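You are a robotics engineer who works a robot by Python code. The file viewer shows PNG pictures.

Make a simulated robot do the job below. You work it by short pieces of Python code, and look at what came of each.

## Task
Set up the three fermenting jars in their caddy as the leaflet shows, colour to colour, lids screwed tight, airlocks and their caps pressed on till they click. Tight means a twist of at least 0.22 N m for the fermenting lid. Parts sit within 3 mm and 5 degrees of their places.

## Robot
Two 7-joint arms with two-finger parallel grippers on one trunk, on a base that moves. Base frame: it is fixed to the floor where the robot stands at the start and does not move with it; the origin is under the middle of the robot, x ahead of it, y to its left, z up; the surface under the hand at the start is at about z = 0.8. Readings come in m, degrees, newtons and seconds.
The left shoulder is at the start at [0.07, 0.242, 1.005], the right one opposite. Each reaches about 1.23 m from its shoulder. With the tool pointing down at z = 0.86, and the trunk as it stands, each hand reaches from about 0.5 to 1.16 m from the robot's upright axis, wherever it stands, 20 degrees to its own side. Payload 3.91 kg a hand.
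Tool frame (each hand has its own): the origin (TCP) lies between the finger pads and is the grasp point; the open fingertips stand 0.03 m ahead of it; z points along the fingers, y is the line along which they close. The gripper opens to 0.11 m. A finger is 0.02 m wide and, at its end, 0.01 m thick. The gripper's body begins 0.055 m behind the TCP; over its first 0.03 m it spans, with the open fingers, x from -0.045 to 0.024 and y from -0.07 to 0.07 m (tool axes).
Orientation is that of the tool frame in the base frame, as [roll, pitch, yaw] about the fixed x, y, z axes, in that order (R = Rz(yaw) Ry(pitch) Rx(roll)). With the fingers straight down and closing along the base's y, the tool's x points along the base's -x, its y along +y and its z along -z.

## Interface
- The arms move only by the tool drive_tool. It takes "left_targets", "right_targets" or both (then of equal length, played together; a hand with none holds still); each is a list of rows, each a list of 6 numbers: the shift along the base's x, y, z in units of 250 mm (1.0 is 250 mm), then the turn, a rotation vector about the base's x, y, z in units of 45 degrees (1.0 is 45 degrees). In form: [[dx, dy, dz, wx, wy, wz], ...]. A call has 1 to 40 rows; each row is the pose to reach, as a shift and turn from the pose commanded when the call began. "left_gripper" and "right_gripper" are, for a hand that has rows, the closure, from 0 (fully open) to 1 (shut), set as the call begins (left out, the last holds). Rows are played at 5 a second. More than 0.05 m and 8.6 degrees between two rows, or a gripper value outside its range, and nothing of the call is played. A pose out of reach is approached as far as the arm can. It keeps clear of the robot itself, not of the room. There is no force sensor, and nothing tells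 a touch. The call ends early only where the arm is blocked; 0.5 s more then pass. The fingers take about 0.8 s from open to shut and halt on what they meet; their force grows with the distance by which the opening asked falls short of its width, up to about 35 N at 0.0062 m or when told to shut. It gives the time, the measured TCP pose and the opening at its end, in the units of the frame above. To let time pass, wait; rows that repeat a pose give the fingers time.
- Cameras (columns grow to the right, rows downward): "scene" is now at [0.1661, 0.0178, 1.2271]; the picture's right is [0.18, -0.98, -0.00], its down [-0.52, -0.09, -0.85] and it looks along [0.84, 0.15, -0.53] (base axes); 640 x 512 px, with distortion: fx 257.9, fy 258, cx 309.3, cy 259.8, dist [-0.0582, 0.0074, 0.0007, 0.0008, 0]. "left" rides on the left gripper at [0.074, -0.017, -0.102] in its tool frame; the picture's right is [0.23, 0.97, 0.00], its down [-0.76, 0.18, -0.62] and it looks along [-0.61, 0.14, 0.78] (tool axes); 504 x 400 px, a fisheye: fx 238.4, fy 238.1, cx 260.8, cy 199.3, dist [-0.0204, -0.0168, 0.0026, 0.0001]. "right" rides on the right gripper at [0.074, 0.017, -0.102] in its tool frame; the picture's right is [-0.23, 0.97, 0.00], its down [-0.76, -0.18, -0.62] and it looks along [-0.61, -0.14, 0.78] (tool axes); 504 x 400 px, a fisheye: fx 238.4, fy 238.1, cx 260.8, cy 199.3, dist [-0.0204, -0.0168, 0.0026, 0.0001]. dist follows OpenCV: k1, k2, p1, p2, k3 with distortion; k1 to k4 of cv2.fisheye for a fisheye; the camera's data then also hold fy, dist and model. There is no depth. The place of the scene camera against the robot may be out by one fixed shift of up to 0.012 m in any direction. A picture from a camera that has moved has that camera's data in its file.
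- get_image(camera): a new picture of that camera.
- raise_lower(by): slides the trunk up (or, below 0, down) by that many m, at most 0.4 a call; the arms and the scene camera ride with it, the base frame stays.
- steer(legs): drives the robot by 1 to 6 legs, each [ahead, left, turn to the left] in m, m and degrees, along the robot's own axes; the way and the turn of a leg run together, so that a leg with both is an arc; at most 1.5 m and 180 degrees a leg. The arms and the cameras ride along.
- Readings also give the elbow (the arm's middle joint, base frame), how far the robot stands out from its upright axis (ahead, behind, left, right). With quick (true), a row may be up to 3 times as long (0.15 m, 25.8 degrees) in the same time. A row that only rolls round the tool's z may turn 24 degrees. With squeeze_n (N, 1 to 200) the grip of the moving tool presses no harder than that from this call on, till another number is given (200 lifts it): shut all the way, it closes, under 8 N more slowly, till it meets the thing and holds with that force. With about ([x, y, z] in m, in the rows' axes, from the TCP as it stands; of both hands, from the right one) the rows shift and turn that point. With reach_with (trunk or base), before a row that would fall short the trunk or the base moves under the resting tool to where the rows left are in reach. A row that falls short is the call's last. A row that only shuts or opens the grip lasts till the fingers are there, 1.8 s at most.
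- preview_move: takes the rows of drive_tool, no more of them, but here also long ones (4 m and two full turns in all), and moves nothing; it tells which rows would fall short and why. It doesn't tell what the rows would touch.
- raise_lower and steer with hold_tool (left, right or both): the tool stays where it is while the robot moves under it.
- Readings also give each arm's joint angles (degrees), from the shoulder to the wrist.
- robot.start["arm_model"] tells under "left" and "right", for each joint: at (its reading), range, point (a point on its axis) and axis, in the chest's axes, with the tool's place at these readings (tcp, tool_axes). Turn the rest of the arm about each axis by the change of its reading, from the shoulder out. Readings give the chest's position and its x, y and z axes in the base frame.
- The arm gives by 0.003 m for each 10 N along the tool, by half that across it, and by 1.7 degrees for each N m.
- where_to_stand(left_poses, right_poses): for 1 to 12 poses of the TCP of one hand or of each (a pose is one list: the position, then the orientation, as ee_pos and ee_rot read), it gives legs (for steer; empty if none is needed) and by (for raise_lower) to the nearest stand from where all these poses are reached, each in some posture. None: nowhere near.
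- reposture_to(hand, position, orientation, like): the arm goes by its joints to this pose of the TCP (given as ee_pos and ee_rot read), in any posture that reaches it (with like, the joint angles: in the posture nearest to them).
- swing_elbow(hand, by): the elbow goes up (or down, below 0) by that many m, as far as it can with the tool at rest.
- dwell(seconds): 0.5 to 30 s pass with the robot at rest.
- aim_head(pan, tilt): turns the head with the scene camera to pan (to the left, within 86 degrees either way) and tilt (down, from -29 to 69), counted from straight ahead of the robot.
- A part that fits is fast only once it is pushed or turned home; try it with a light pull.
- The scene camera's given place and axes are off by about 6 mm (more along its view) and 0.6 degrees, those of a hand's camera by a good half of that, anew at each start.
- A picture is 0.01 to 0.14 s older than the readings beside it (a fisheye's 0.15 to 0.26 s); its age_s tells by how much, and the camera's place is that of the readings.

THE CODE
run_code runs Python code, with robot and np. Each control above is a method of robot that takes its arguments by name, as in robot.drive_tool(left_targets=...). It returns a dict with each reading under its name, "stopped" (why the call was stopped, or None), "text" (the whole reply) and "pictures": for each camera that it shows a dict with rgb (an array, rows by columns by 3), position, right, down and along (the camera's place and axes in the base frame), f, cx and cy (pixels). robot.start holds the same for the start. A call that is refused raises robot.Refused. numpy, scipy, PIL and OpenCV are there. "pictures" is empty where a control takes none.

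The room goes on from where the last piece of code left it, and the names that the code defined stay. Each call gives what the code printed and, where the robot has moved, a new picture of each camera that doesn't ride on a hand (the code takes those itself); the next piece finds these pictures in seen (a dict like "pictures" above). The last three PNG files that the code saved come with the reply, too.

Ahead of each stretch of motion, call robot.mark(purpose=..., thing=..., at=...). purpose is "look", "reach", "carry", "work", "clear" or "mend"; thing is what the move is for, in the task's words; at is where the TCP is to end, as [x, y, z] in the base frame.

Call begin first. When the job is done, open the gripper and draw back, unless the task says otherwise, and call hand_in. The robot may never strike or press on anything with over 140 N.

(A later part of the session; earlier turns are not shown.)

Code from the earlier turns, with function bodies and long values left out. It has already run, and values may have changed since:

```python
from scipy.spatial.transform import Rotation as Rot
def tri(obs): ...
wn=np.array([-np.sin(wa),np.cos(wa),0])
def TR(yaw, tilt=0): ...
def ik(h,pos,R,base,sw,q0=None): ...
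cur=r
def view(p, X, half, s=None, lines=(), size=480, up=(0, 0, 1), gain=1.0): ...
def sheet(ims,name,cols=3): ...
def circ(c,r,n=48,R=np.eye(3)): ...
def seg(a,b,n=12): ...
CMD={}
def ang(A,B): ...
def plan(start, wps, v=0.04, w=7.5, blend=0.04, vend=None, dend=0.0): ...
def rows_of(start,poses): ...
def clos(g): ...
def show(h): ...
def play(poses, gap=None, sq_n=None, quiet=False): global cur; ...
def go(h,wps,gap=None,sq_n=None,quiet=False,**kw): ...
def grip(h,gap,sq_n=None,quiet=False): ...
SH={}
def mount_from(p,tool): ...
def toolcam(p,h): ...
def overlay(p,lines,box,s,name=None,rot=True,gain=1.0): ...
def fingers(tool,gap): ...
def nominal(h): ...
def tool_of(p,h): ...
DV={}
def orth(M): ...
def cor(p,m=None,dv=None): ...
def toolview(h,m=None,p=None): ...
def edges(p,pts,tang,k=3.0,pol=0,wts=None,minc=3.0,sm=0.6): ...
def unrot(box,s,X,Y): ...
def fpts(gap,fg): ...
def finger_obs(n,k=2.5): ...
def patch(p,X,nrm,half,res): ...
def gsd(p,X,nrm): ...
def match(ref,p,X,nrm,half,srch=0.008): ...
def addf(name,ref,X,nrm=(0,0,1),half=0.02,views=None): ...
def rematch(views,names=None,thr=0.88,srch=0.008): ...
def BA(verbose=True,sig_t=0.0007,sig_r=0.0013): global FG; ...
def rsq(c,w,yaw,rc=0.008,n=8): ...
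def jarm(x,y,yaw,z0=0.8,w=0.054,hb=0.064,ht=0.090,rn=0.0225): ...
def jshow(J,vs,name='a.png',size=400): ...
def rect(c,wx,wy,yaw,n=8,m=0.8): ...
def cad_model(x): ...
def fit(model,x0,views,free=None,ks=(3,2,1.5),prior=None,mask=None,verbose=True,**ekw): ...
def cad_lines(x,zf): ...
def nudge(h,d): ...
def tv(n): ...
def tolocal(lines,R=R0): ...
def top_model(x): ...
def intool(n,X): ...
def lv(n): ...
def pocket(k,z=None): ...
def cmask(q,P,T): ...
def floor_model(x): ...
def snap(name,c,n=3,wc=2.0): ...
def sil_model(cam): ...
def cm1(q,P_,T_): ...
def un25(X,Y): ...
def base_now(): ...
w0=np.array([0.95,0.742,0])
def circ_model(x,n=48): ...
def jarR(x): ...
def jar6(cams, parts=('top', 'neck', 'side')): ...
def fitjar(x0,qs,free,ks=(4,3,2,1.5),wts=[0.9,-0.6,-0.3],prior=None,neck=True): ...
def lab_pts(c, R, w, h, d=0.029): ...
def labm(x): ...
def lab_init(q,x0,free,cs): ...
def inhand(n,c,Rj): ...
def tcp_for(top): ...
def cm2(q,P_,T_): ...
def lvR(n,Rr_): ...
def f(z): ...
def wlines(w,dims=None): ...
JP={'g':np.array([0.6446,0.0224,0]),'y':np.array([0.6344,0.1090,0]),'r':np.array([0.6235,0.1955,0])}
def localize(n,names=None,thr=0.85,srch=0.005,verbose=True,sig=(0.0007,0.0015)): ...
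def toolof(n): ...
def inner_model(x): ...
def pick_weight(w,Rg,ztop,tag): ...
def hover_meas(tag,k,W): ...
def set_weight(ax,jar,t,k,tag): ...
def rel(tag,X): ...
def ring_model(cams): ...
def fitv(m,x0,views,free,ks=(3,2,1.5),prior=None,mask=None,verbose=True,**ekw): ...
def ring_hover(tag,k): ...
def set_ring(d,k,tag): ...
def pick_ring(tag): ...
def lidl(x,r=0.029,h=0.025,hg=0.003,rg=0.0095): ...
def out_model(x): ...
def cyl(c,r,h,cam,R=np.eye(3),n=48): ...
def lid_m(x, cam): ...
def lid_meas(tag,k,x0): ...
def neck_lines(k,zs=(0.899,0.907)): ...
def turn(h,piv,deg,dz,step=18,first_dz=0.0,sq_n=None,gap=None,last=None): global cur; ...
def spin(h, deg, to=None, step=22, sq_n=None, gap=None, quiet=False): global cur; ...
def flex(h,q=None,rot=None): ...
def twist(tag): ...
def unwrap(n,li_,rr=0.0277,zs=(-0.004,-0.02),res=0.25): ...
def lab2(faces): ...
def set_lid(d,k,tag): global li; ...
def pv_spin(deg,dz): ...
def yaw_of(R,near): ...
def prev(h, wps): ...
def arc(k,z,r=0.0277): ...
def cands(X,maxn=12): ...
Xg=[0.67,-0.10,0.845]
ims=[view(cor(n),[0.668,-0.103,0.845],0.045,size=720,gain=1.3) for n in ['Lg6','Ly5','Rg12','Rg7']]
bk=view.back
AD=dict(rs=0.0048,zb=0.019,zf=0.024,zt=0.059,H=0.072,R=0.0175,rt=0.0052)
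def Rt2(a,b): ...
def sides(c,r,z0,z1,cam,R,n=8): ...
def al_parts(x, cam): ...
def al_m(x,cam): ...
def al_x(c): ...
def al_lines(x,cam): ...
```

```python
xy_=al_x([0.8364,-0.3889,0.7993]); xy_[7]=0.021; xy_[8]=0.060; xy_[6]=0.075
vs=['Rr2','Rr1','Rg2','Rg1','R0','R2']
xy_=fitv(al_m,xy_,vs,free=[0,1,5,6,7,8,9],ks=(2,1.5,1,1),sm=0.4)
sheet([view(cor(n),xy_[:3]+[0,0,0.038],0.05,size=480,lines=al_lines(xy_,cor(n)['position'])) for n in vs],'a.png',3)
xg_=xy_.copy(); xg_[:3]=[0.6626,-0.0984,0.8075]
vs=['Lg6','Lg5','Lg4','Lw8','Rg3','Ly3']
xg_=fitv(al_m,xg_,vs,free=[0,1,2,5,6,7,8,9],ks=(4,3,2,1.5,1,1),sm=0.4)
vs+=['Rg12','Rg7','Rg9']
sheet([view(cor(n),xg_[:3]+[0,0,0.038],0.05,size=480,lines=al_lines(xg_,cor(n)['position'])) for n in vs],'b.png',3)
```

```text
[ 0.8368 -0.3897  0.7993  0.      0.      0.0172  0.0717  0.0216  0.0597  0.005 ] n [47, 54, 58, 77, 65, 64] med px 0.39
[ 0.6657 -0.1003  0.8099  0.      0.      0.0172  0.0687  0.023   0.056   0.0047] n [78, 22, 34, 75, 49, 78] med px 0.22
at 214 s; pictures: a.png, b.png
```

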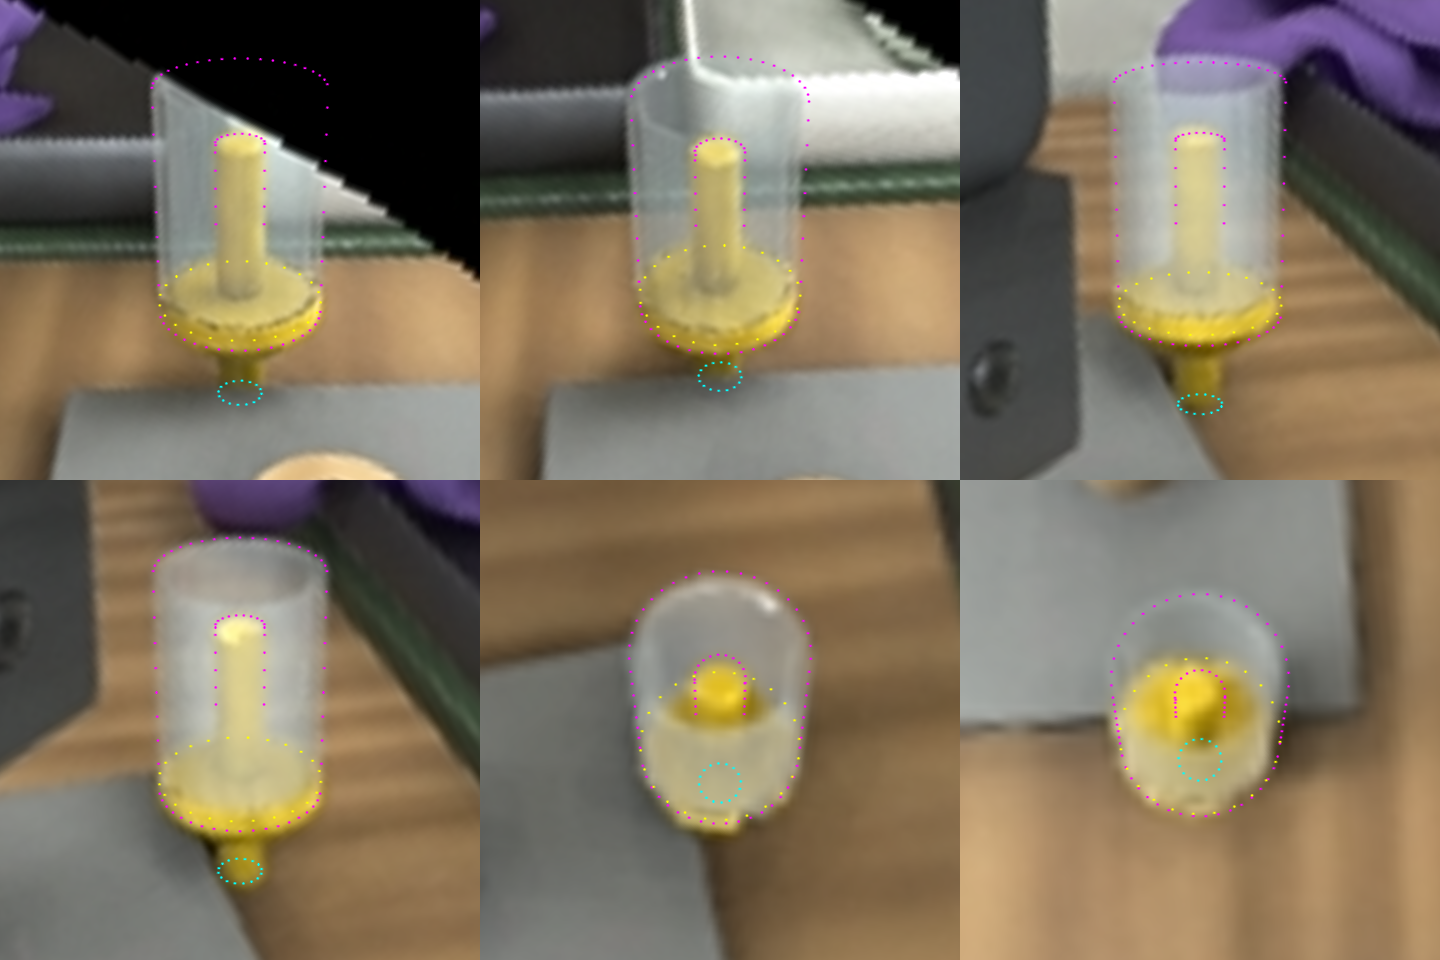

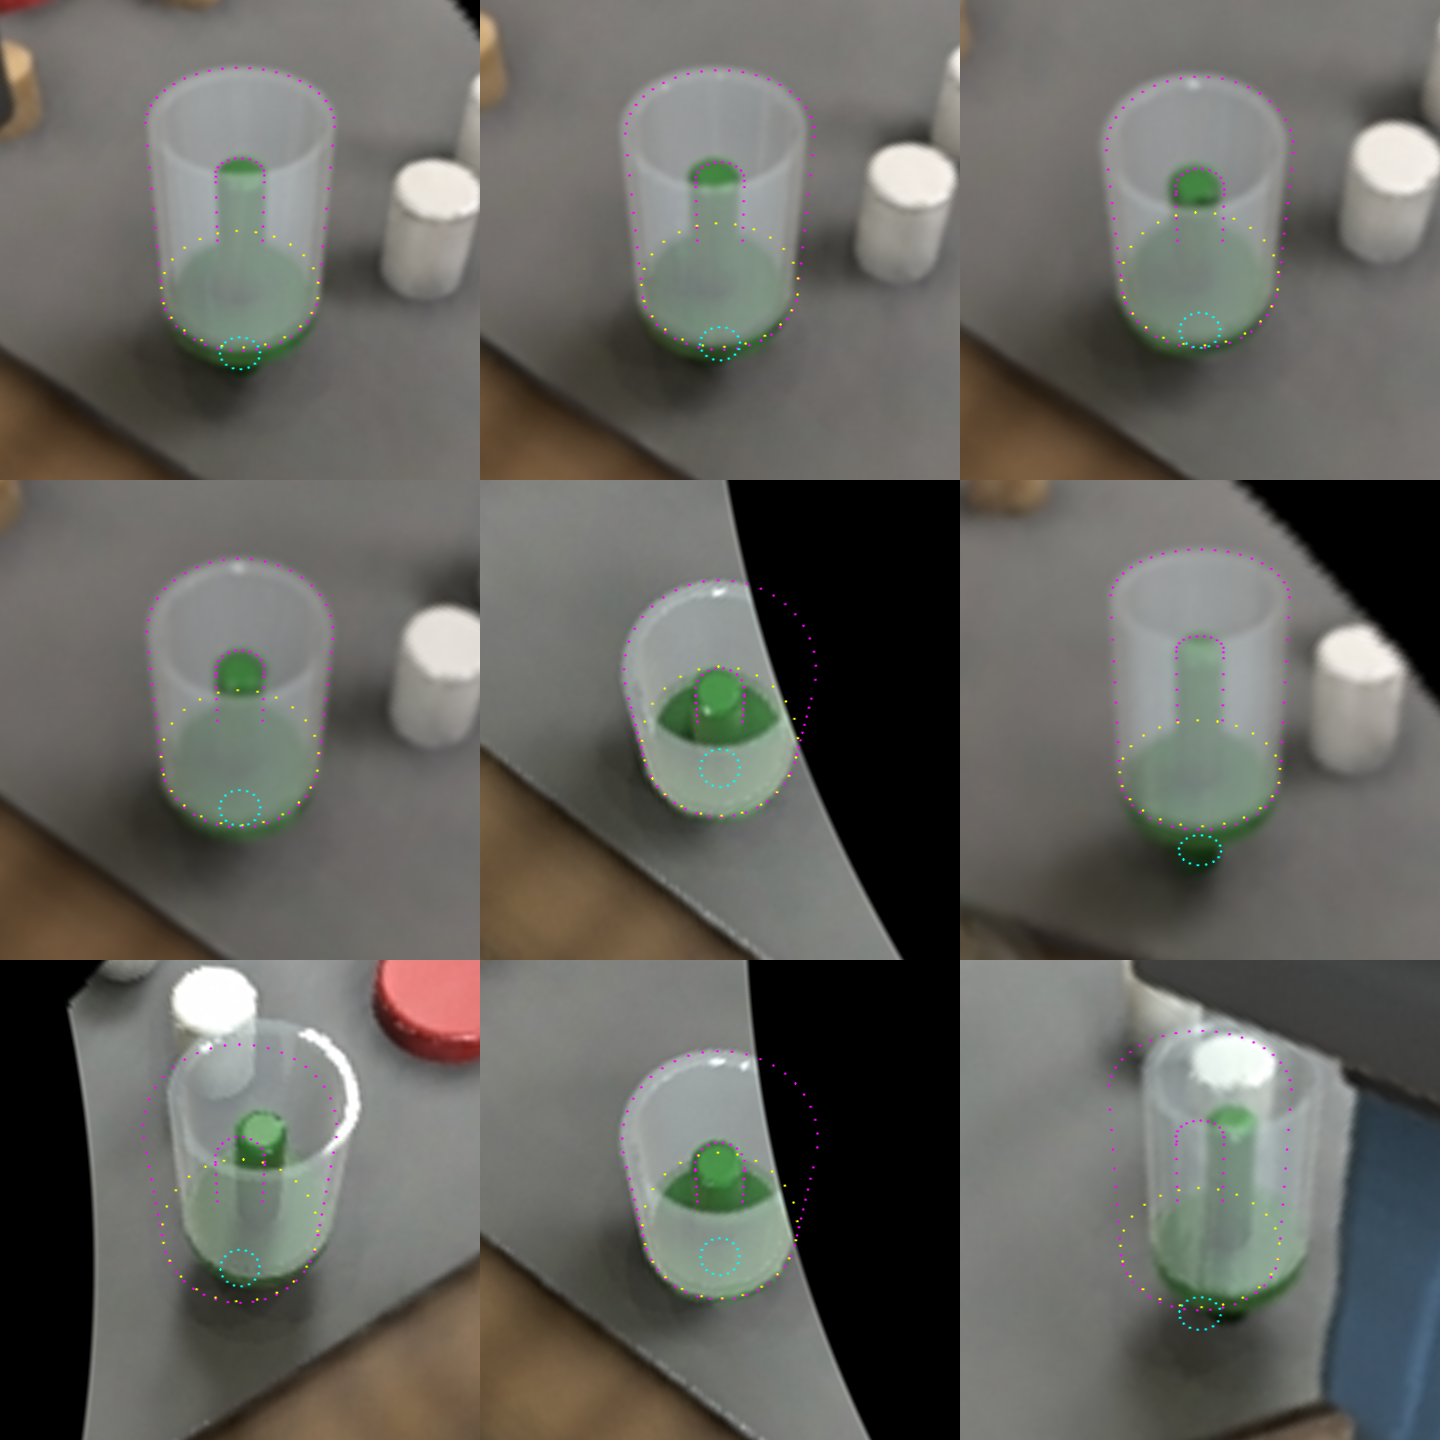

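```python
AD.update(R=0.0172,H=0.072,zb=0.021,zf=0.026,zt=0.0595,rt=0.0049,rs=0.0047)
AP={'g':np.array([0.6657,-0.1003,0.8073]),'y':np.array([0.8368,-0.3897,0.7993])}
x=al_x([1.01,-0.34,0.7993]); vs=['R0','R2']
x=fitv(al_m,x,vs,free=[0,1],ks=(3,2,1.5,1),sm=0.4); AP['r']=x[:3].copy()
vs+=['S0','S1','S2','S3']
sheet([view(cor(n),x[:3]+[0,0,0.038],0.08,size=400,lines=al_lines(x,cor(n)['position'])) for n in vs],'a.png',3)
for c in cands([0.90,0.12,0.93],40): print(c)
```

```text
[ 1.0077 -0.3424  0.7993  0.      0.      0.0172  0.072   0.021   0.0595  0.0049] n [67, 62] med px 0.12
(np.float64(0.23453133977342372), 'Lo1', array([0.686, 0.212, 0.961]))
(np.float64(0.31088608125187006), 'Ry3', array([0.617, 0.035, 1.027]))
(np.float64(0.3184724773139476), 'Ry2', array([0.616, 0.036, 1.048]))
(np.float64(0.3187630070730458), 'Rg8', array([0.597, 0.081, 1.022]))
(np.float64(0.3275598525064062), 'Lo5', array([0.591, 0.069, 1.026]))
(np.float64(0.3309197083084477), 'Lo4', array([0.591, 0.069, 1.037]))
(np.float64(0.3352284583348606), 'Ly4', array([0.57 , 0.079, 0.974]))
(np.float64(0.3354672492217504), 'Ly5', array([0.57 , 0.08 , 0.972]))
(np.float64(0.33672014120553034), 'Lo8', array([0.58 , 0.155, 1.028]))
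(np.float64(0.3393095011145586), 'Lo7', array([0.581, 0.155, 1.039]))
(np.float64(0.34088726387086277), 'Rg4', array([ 0.623, -0.054,  1.027]))
(np.float64(0.3420841841057148), 'Rg7', array([ 0.618, -0.05 ,  1.023]))
(np.float64(0.3433071990299883), 'Ly3', array([0.569, 0.079, 1.013]))
(np.float64(0.34486675888264795), 'Lw13', array([0.571, 0.08 , 1.024]))
(np.float64(0.34502952649011825), 'Lw13b', array([0.57 , 0.08 , 1.023]))
(np.float64(0.34630157302263204), 'Lg6', array([ 0.581, -0.007,  0.972]))
(np.float64(0.3474620948697338), 'Lg5', array([ 0.583, -0.008,  0.991]))
(np.float64(0.34938676326330426), 'Lw12', array([0.572, 0.079, 1.044]))
(np.float64(0.35032288944247664), 'Rg3', array([ 0.62 , -0.053,  1.05 ]))
(np.float64(0.3548346453441165), 'Lw9b', array([ 0.582, -0.006,  1.024]))
(np.float64(0.35507364674046354), 'Lw9', array([ 0.582, -0.006,  1.025]))
(np.float64(0.3554031288524096), 'Lw4', array([0.56 , 0.166, 1.024]))
(np.float64(0.35542151920477255), 'Lg4', array([ 0.583, -0.008,  1.029]))
(np.float64(0.35583788806995087), 'Lw5', array([0.56 , 0.167, 1.024]))
(np.float64(0.35931939379942757), 'Lw3', array([0.562, 0.166, 1.043]))
(np.float64(0.3610583757626341), 'Lo11', array([0.556, 0.166, 1.028]))
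(np.float64(0.3627344862199569), 'Lo10', array([0.557, 0.166, 1.038]))
(np.float64(0.3643225283498366), 'Lw8', array([ 0.578, -0.008,  1.043]))
(np.float64(0.373121552575221), 'L0', array([0.788, 0.275, 1.25 ]))
(np.float64(0.37862243038729954), 'Lw2', array([0.573, 0.31 , 0.944]))
(np.float64(0.38226943609301817), 'Lw1', array([0.573, 0.309, 0.989]))
(np.float64(0.40174197370961273), 'Lr3', array([0.501, 0.16 , 0.953]))
(np.float64(0.40781854521348415), 'Lr6', array([0.495, 0.158, 0.905]))
(np.float64(0.40782853736072483), 'Lr5', array([0.495, 0.158, 0.906]))
(np.float64(0.4087355411050582), 'Lr4', array([0.493, 0.159, 0.937]))
(np.float64(0.4699344364620185), 'Lh19', array([0.461, 0.279, 0.873]))
(np.float64(0.46995703035894043), 'Lh20', array([0.461, 0.278, 0.872]))
(np.float64(0.4700618059416375), 'Lh11', array([0.461, 0.278, 0.873]))
(np.float64(0.47006426567574056), 'Lh13', array([0.461, 0.278, 0.873]))
(np.float64(0.4700674027629261), 'Lh18', array([0.461, 0.279, 0.873]))
at 214 s; pictures: a.png
```

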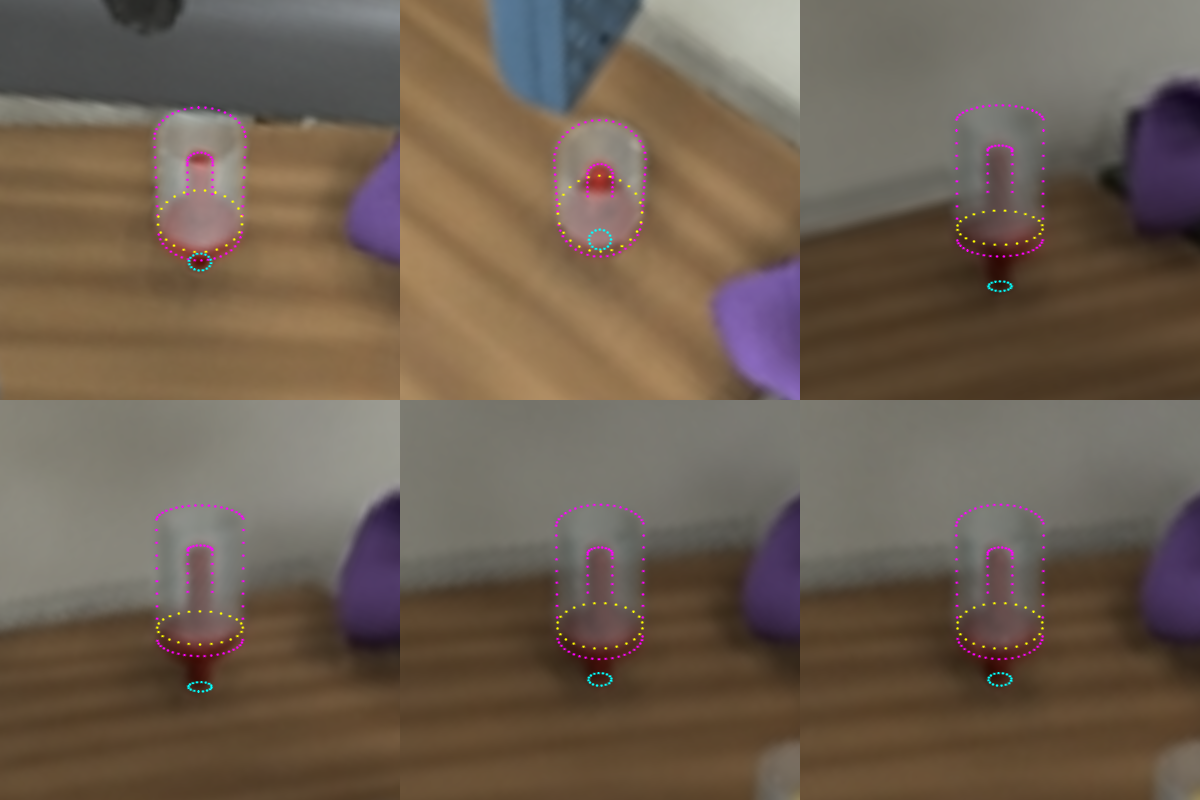

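```python
ims=[view(cor(n),[0.90,0.12,0.93],0.24,size=900,gain=1.1) for n in ['L0','Lo1','Lw2','Lr3']]
sheet(ims,'a.png',2)
```

```text
at 214 s; pictures: a.png
```

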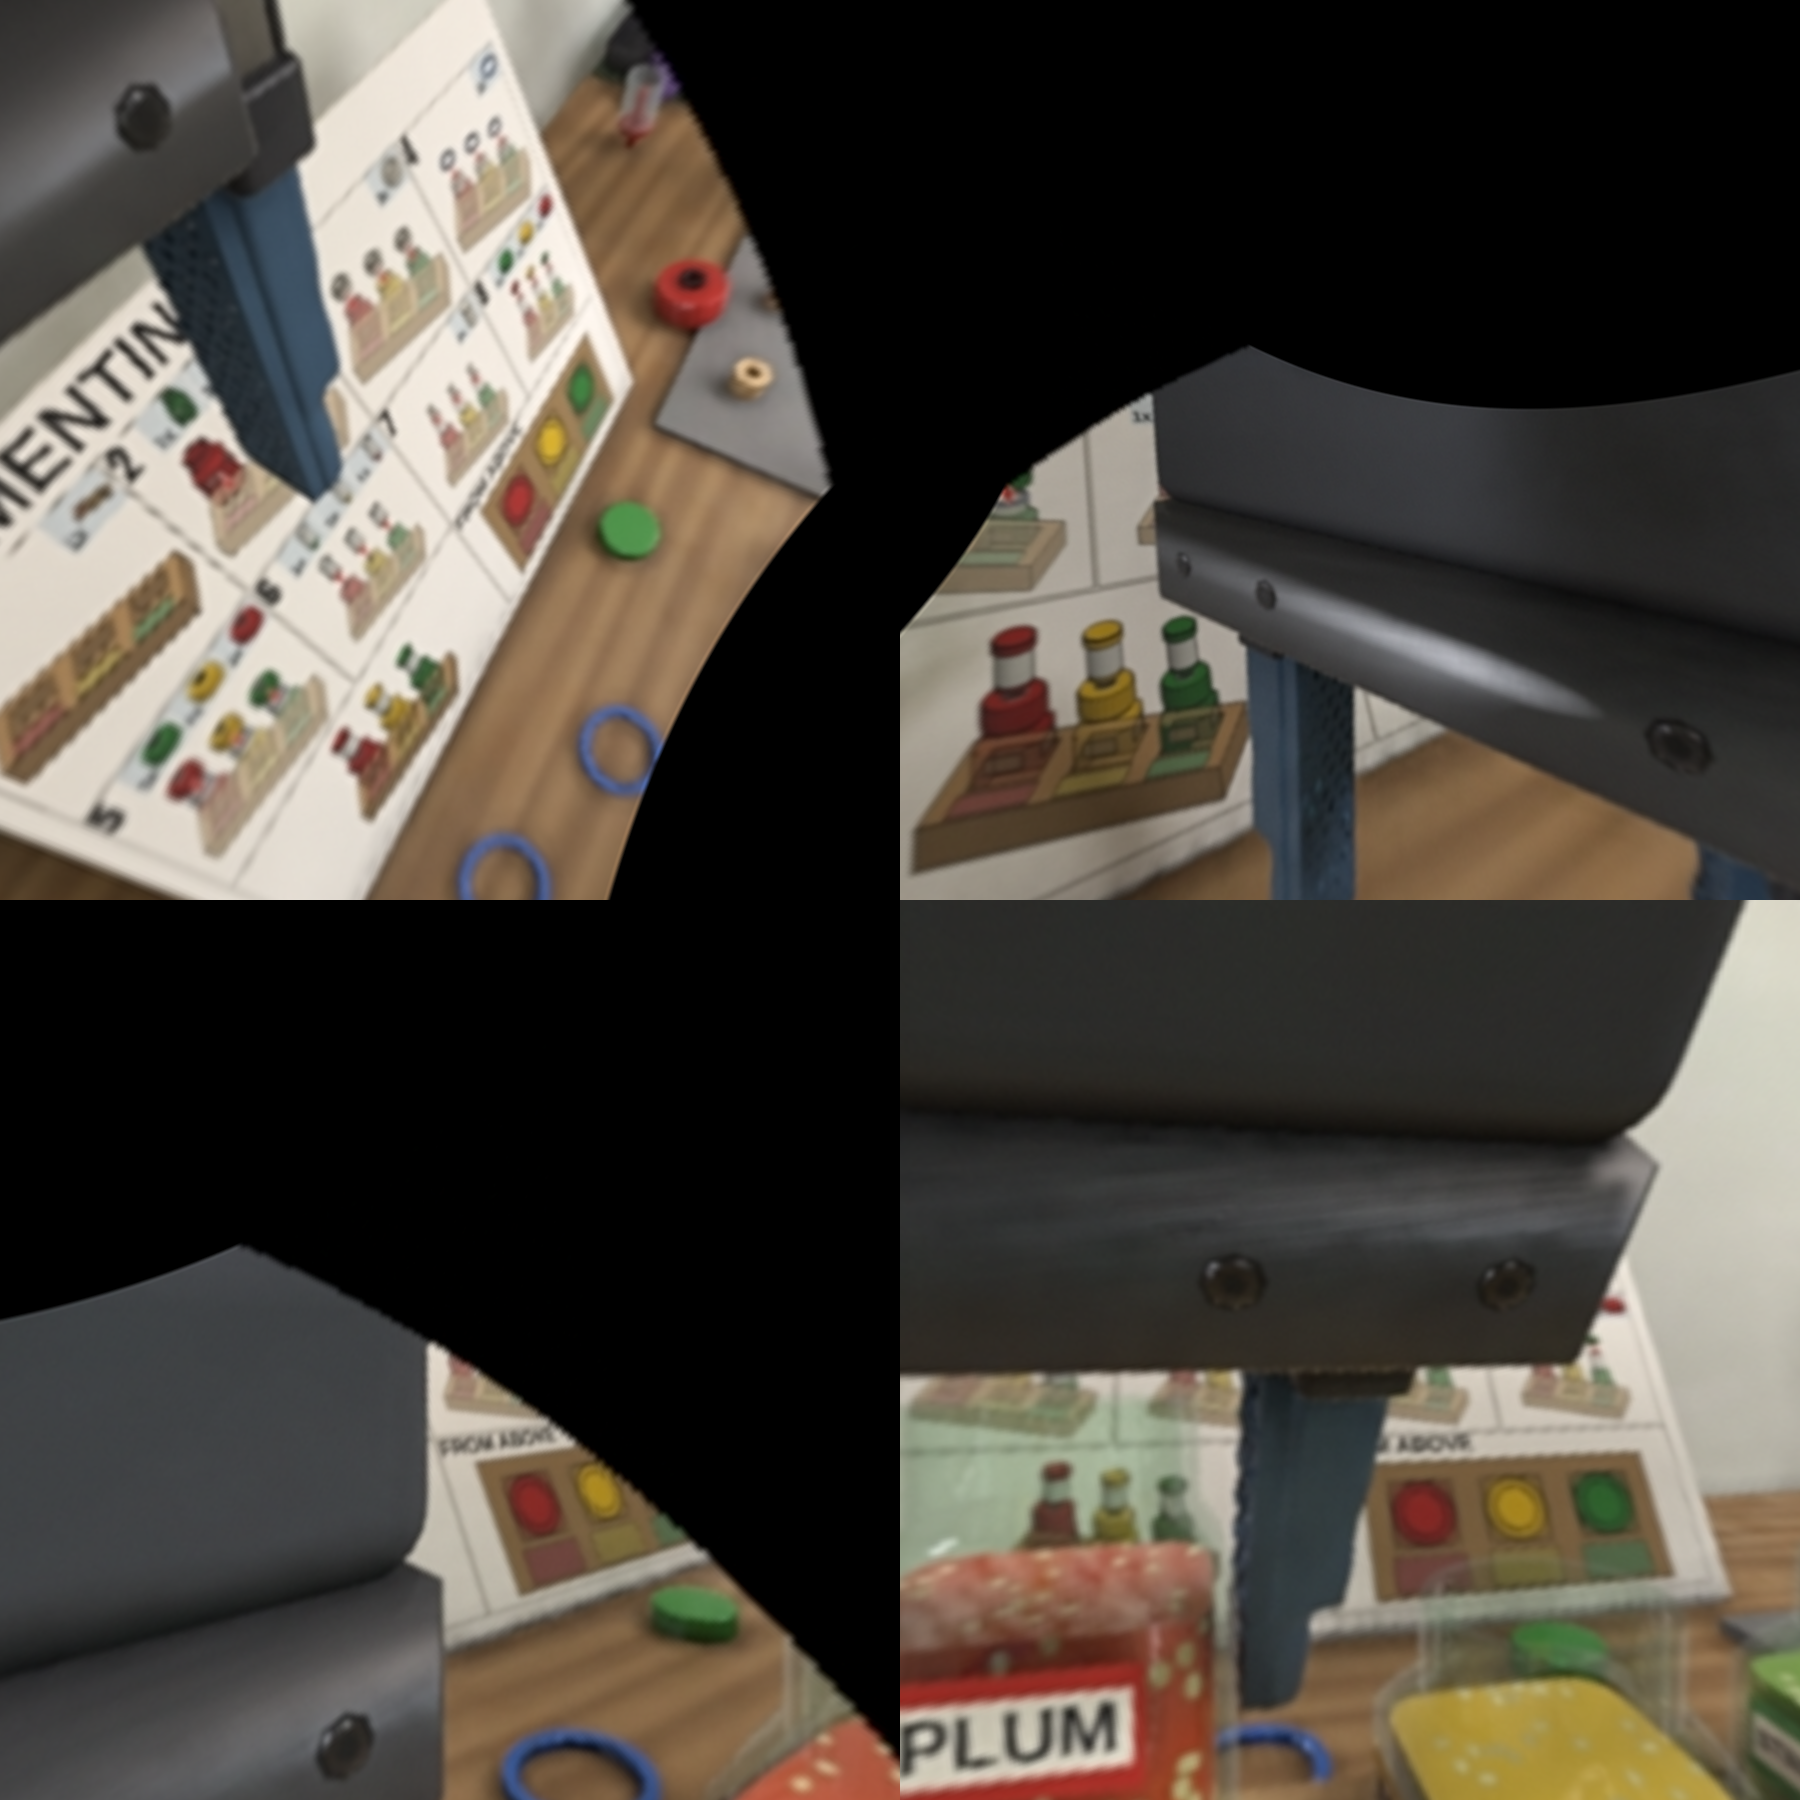

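```python
c=AP['r']
L=[circ(c+[0,0,0.072],0.0172), (seg([1.008,-0.342,0.90],[1.008,-0.50,0.90],17),(0,255,0)), (seg([1.008,-0.342,0.7993],[1.118,-0.342,0.7993],12),(0,255,255)),(seg([1.008,-0.342,0.7993],[1.008,-0.50,0.7993],17),(255,255,0))]
sheet([view(cor(n),[1.0,-0.40,0.85],0.16,size=600,lines=L,gain=1.2) for n in ['R0','R2','S0','S3']],'a.png',2)
print(CMD)
```

```text
{'left': (array([0.5637, 0.2223, 0.8626]), array([[-0.5065,  0.6157,  0.6037],
       [ 0.3957,  0.788 , -0.4716],
       [-0.766 ,  0.    , -0.6428]])), 'right': (array([0.6219, 0.1958, 0.9181]), array([[ 0.8721, -0.4894,  0.    ],
       [-0.4894, -0.8721,  0.    ],
       [ 0.    ,  0.    , -1.    ]]))}
at 214 s; pictures: a.png
```

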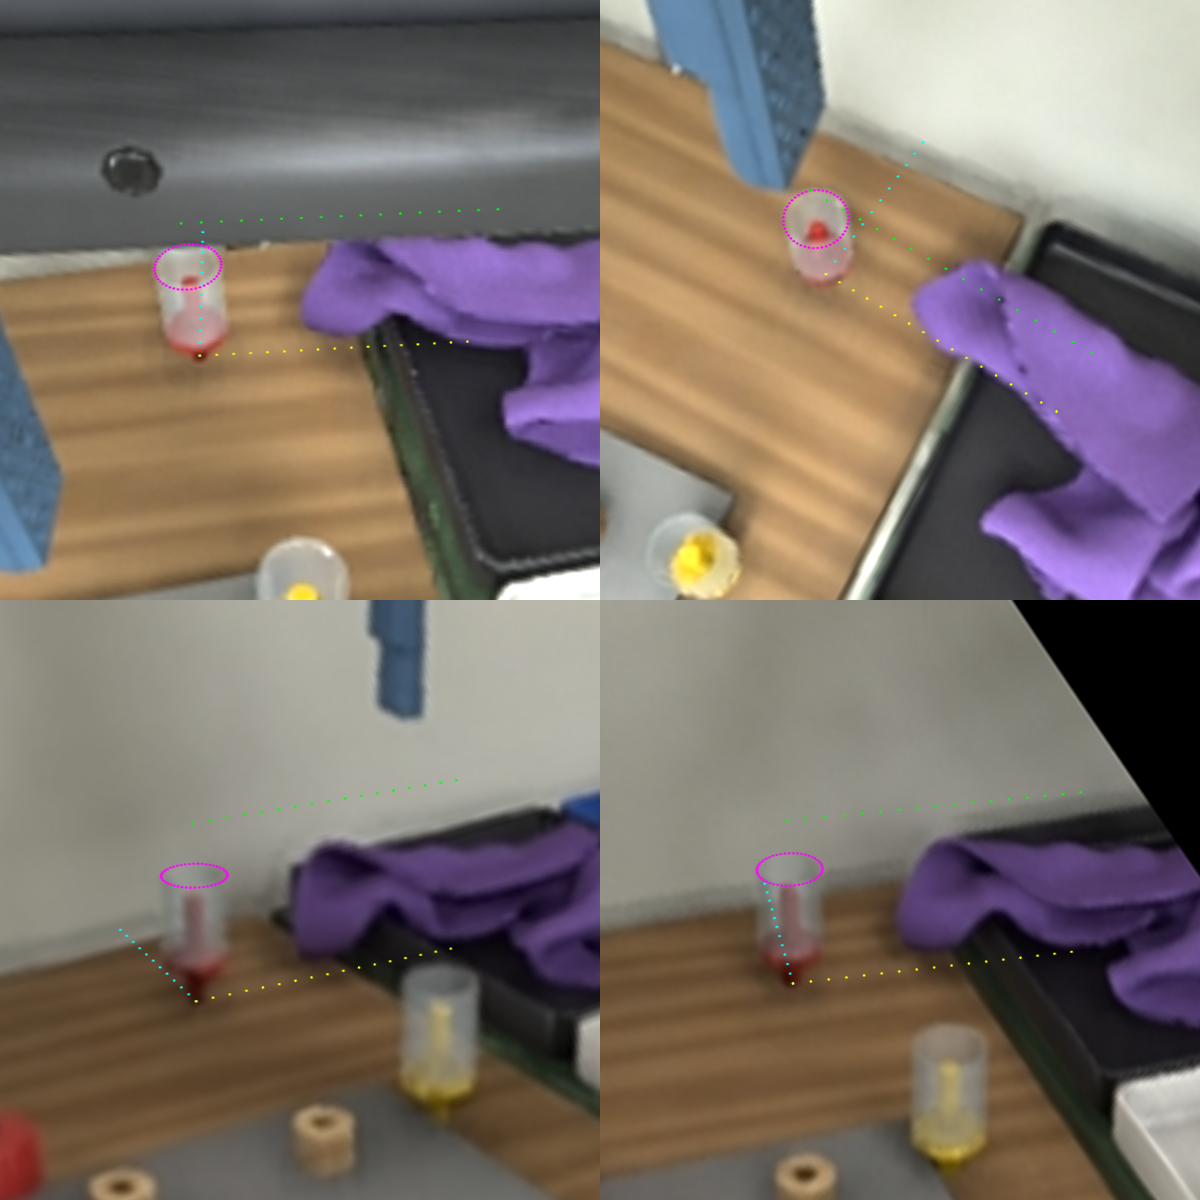

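```python
bk=view.back[-4:]
print(tri([(cor('R0'),*bk[0](303,302)),(cor('R2'),*bk[1](313,305)),(cor('S0'),*bk[2](297,320)),(cor('S3'),*bk[3](298,315))]))
print(tri([(cor('R0'),*bk[0](345,247)),(cor('R2'),*bk[1](368,268)),(cor('S0'),*bk[2](335,246)),(cor('S3'),*bk[3](345,243))]))
def swivel(h):
    best=None
    for sw in np.arange(-60,90,5):
        q,e,el,s=ik(h,*CMD[h],base_now(),sw,q0=cur[h+'_joint angles'])
        d=np.linalg.norm(el-np.array(cur[h+'_elbow']))
        if best is None or d<best[0]: best=(d,sw)
    return best
swL=swivel('left'); print(swL)
for p,R in (([0.516,0.261,0.956],TR(-38,50)),([0.50,0.18,0.956],TR(-30,50)),([0.505,0.22,0.956],TR(-34,50))):
    for sw in (swL[1]-10,swL[1],swL[1]+10):
        q,e,el,s=ik('left',np.array(p),R,base_now(),sw,q0=cur['left_joint angles']); print(p,sw,np.round(q),round(e,4),el,'wall %.3f'%((w0-el)@wn))
```

```text
(array([ 1.0087, -0.4027,  0.8351]), [0.0026, 0.0027, 0.0006, 0.0017])
(array([ 1.0226, -0.4282,  0.8689]), [0.0032, 0.0055, 0.0043, 0.0016])
(np.float64(0.01253986769228897), np.int64(10))
[0.516, 0.261, 0.956] 0 [ 119.   96. -124.  126.  109.  -42.  -33.] 0.0 [-0.0874  0.4552  1.1061] wall 0.162
[0.516, 0.261, 0.956] 10 [ 36.  97. -46. 126. 118. -34. -39.] 0.0 [-0.0764  0.4573  1.183 ] wall 0.161
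[0.516, 0.261, 0.956] 20 [  8. 104. -24. 126. 131. -26. -50.] 0.0 [-0.0552  0.4508  1.2574] wall 0.170
[0.5, 0.18, 0.956] 0 [ 123.   96. -130.  138.   85.  -38.   -3.] 0.0 [-0.0825  0.4565  1.1039] wall 0.161
[0.5, 0.18, 0.956] 10 [ 29.  97. -41. 138.  87. -28.  -1.] 0.0 [-0.0695  0.459   1.1846] wall 0.160
[0.5, 0.18, 0.956] 20 [  4. 105. -21. 138.  88. -18.  -0.] 0.0 [-0.0467  0.4514  1.2628] wall 0.170
[0.505, 0.22, 0.956] 0 [ 117.   96. -124.  132.   98.  -39.  -19.] 0.0 [-0.0916  0.4539  1.1051] wall 0.163
[0.505, 0.22, 0.956] 10 [ 37.  97. -48. 133. 104. -30. -23.] 0.0 [-0.0797  0.4563  1.1842] wall 0.162
[0.505, 0.22, 0.956] 20 [  9. 104. -25. 133. 114. -21. -30.] 0.0 [-0.0576  0.4494  1.2608] wall 0.171
at 214 s; pictures: none, as the robot has not moved
```

```python
print({n:SH[n].get('gap') for n in ['L0','L2','Lh20','Lr3','Lo1','Lw1']})
def vis(h,p,R,pic,pts):
    q=tv(pic); return overlay(q,[((np.array(P)-p)@R,c) for P,c in pts],(0,0,504,400),1.3)
cols={'r':(255,0,0),'y':(255,255,0),'g':(0,255,0)}
pts=[]
for k in 'ryg':
    c=np.r_[JP[k][:2],0.91]
    pts+=[(circ(c,0.0277,30),cols[k]),(circ(c+[0,0,0.062],0.0172,20),cols[k]),(circ(c+[0,0,0.011],0.0172,20),cols[k])]
ims=[]
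for p,R in (([0.516,0.261,0.956],TR(-38,50)),([0.50,0.18,0.956],TR(-30,50)),([0.505,0.22,0.956],TR(-34,50))):
    for pic in ('L2','Lh20'): ims.append(vis('left',np.array(p),R,pic,pts))
sheet(ims,'a.png',2)
```

```text
{'L0': 0.11, 'L2': 0.11, 'Lh20': 0.0579, 'Lr3': 0.0577, 'Lo1': 0.0614, 'Lw1': 0.0691}
at 214 s; pictures: a.png
```

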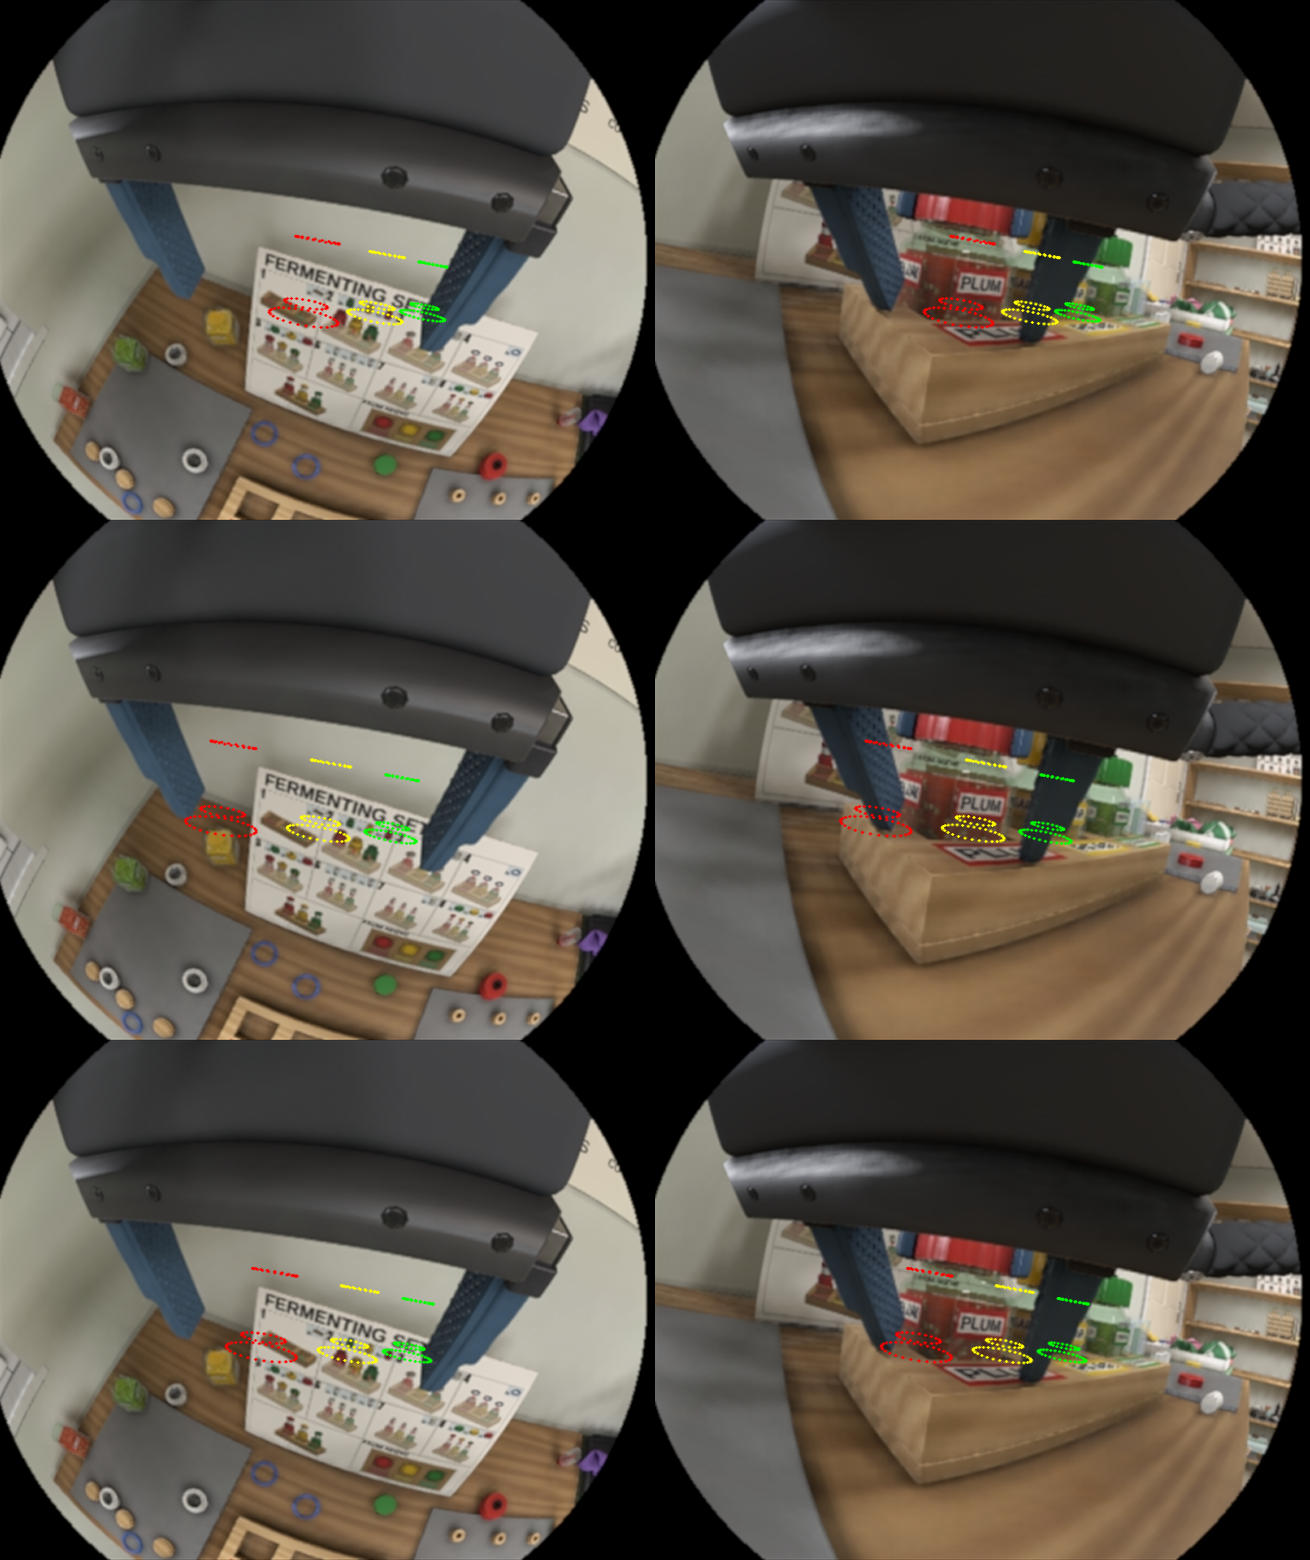

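```python
pr,Rr=CMD['right']; pl,Rl=CMD['left']
LREST=(np.array([0.505,0.215,0.956]),TR(-35,50))
hov=AP['r']+[0,0,0.088]
wR=[(pr+[0,0,0.062],Rr),([0.74,-0.03,0.995],TR(-130)),([0.93,-0.27,0.985],TR(-12)),(np.r_[hov[:2],0.955],TR(7)),(hov,TR(7))]
wL=[LREST]
okR=prev('right',wR); okL=prev('left',[(pl+[-0.008,0.004,0.02],Rl)]+wL)
print(len(plan(CMD['right'],wR,v=0.045,w=8.3)))
```

```text
every row is in reach
every row is in reach
32
at 214 s; pictures: scene
```

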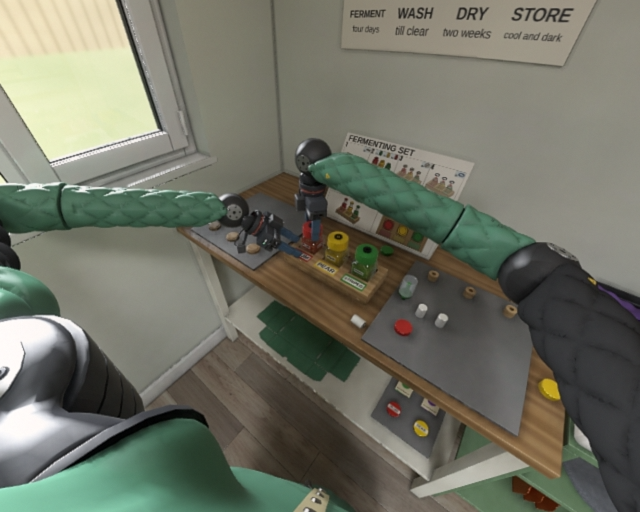

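```python
robot.mark(purpose='clear',thing='red lid and caddy',at=[float(v) for v in pr])
play({'right':[CMD['right']]*3,'left':plan(CMD['left'],[(pl+[-0.008,0.004,0.02],Rl)])},{'right':0.065},None,True)
print(cur['right_finger_gap'])
assert cur['right_finger_gap']>0.062
robot.mark(purpose='reach',thing='red airlock',at=[float(v) for v in AP['r']+[0,0,0.06]])
play({'right':plan(CMD['right'],wR,v=0.045,w=8.3,blend=[0.025,0.08,0.06,0.03]),'left':plan(CMD['left'],wL,v=0.02)},{'left':0.11})
snap('Ra1','right'); snap('Ls1','left')
x=fitv(al_m,al_x(AP['r']),['Ra1'],free=[0,1],ks=(5,3,2,1.5),sm=0.5)
a=overlay(cor('Ra1'),al_lines(x,cor('Ra1')['position']),(0,0,504,400),1.6); b=overlay(cor('Ls1'),[],(0,0,504,400),1.6)
sheet([a,b],'a.png',2)
```

```text
0.0648
right t 222.1 pos [ 1.0071 -0.3449  0.8868] rot [-179.9, 0.0, -173.0] gap 0.0648 err mm [-0.6 -2.5 -0.5] 0.10deg 
   q [80.6, 41.4, -81.0, 82.9, -97.6, 91.5, -131.0] elbow [ 0.6925 -0.7409  1.0744] wall 1.442 stopped: None
left t 222.1 pos [0.5057 0.2155 0.9549] rot [-179.5, 50.2, 145.5] gap 0.11 err mm [ 0.7  0.5 -1.1] 0.40deg 
   q [89.7, 95.9, -97.2, 133.6, 100.7, -35.9, -20.9] elbow [-0.0967  0.4543  1.1358] wall 0.162 stopped: None
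Ra1 read-cmd mm [ 1.  -2.2 -1.4] [-0.6 -2.5 -0.5] rot [-0.13 -0.02 -0.02]
Ls1 read-cmd mm [ 1.3  0.1 -1.3] [ 0.7  0.5 -1.1] rot [-0.34  0.1   0.1 ]
[ 1.0072 -0.3403  0.7993  0.      0.      0.0172  0.072   0.021   0.0595  0.0049] n [57] med px 0.52
at 222 s; pictures: scene, a.png
```

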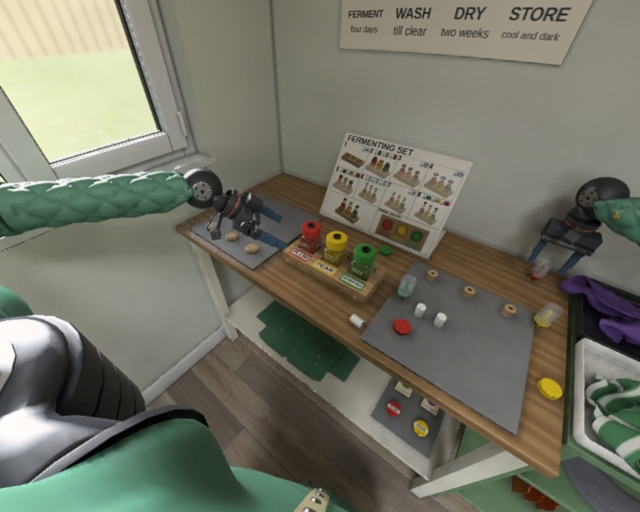

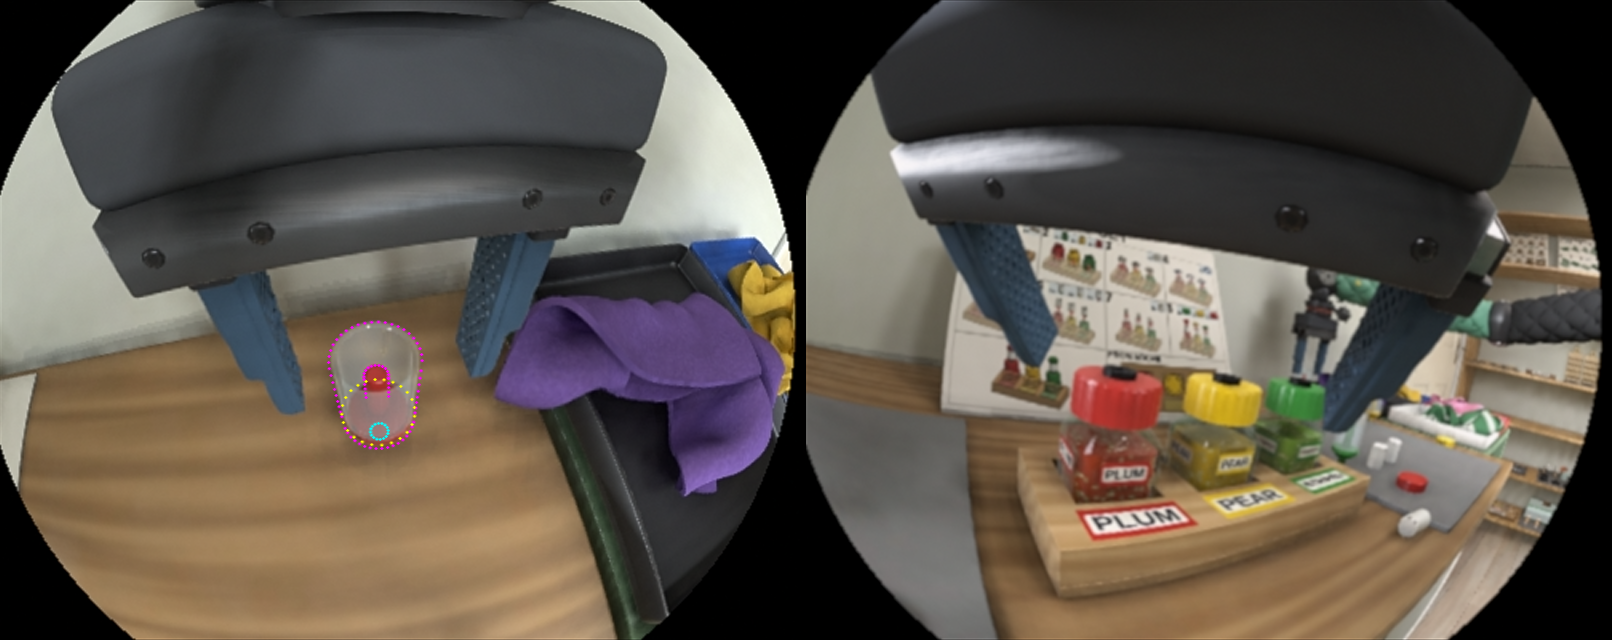

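```python
x0=x.copy()
x1=fitv(al_m,x,['Ra1'],free=[0,1,2],ks=(3,2,1.5,1),sm=0.5)
x2=fitv(al_m,x1,['Ra1'],free=[0,1,2,5,6,7,8,9],ks=(2,1.5,1),sm=0.5,prior={2:(0.7993,0.0005),5:(0.0172,0.0005),6:(0.072,0.002),7:(0.021,0.003),8:(0.0595,0.002)})
q=cor('Ra1')
sheet([view(q,x[:3]+[0,0,0.045],0.035,size=600,lines=l,gain=1.3) for l in ([],al_lines(x0,q['position']),al_lines(x1,q['position']),al_lines(x2,q['position']))],'a.png',2)
print(toolof('Ra1')[0])
```

```text
[ 1.0109 -0.3404  0.7944  0.      0.      0.0172  0.072   0.021   0.0595  0.0049] n [67] med px 0.24
[ 1.0082 -0.3403  0.7993  0.      0.      0.0165  0.0716  0.0269  0.0584  0.0048] n [76] med px 0.10
[ 1.0078 -0.3436  0.8868]
at 222 s; pictures: a.png
```

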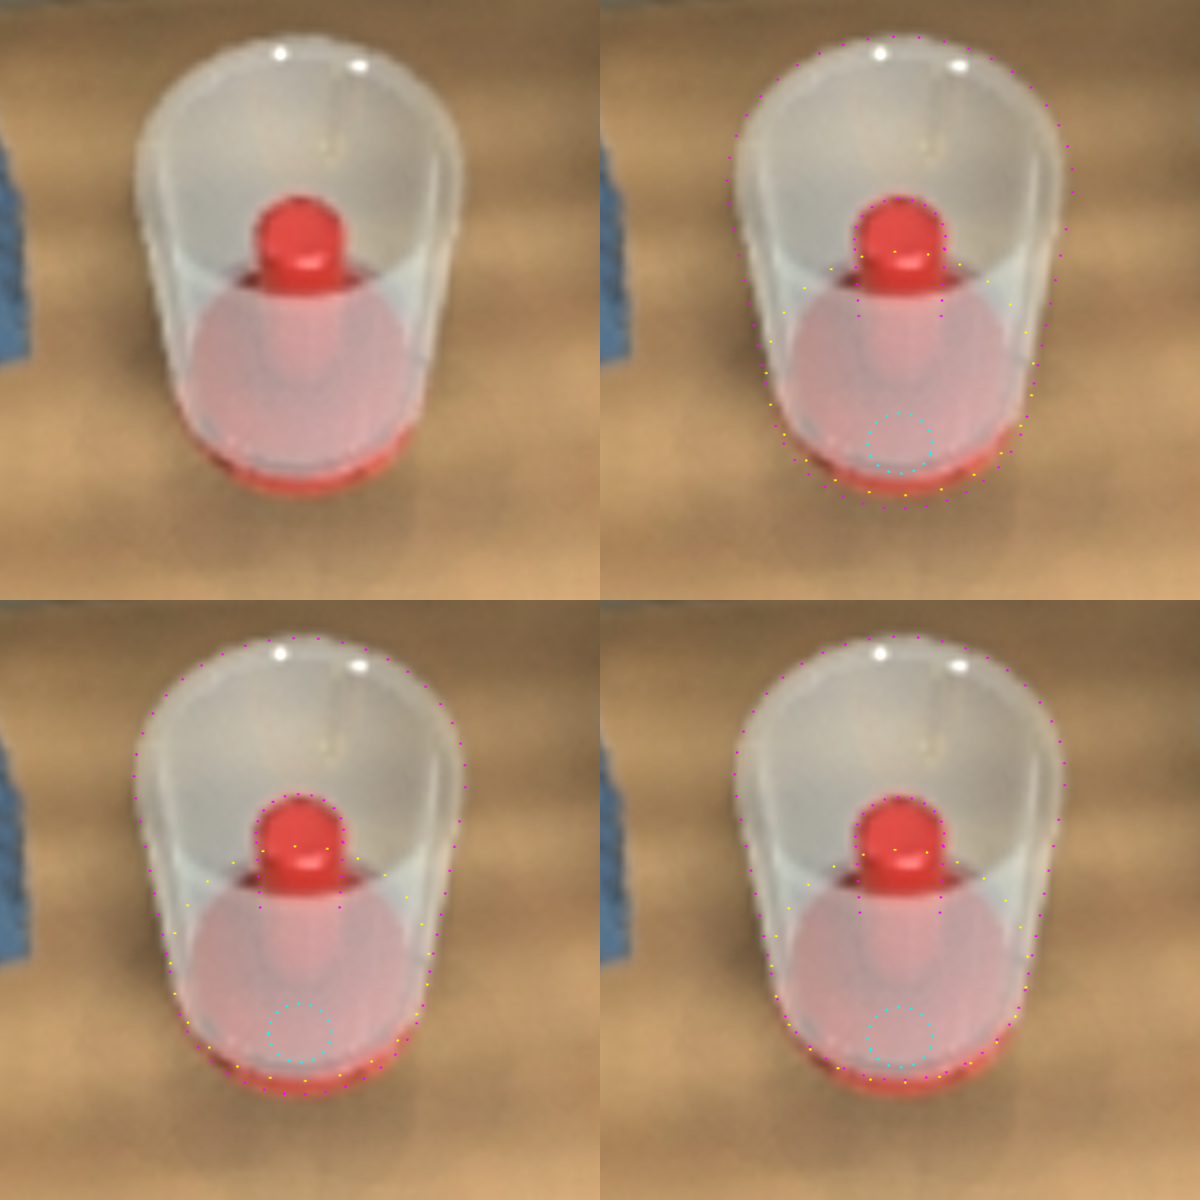

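```python
tg=rel('Ra1',[1.0085,-0.3403,0.7993+0.060]); print(tg)
go('right',[(tg,TR(7))],gap=0.050,v=0.02)
snap('Ra2','right')
AD.update(R=0.0166,H=0.0717,zt=0.0587,rt=0.0048)
x=fitv(al_m,al_x([1.0085,-0.3403,0.7993]),['Ra2'],free=[0,1,2],ks=(4,3,2,1.5),sm=0.5)
q=cor('Ra2'); print(x[:3]-toolof('Ra2')[0])
sheet([view(q,x[:3]+[0,0,0.045],0.04,size=600,lines=l,gain=1.3) for l in ([],al_lines(x,q['position']))],'a.png',2)
```

```text
[ 1.0084 -0.3391  0.8598]
right t 223.0 pos [ 1.0069 -0.3408  0.8595] rot [180.0, 0.2, -172.9] gap 0.05 err mm [-1.5 -1.7 -0.3] 0.22deg 
   q [79.1, 41.0, -81.5, 82.4, -98.7, 89.6, -131.1] elbow [ 0.6911 -0.7406  1.0602] wall 1.442 stopped: None
Ra2 read-cmd mm [-0.  -1.8 -0.3] [-1.5 -1.7 -0.3] rot [ 0.04 -0.19  0.06]
[ 1.0089 -0.3395  0.8008  0.      0.      0.0166  0.0717  0.021   0.0587  0.0048] n [71] med px 0.16
[ 0.0009  0.0006 -0.0589]
at 223 s; pictures: scene, a.png
```

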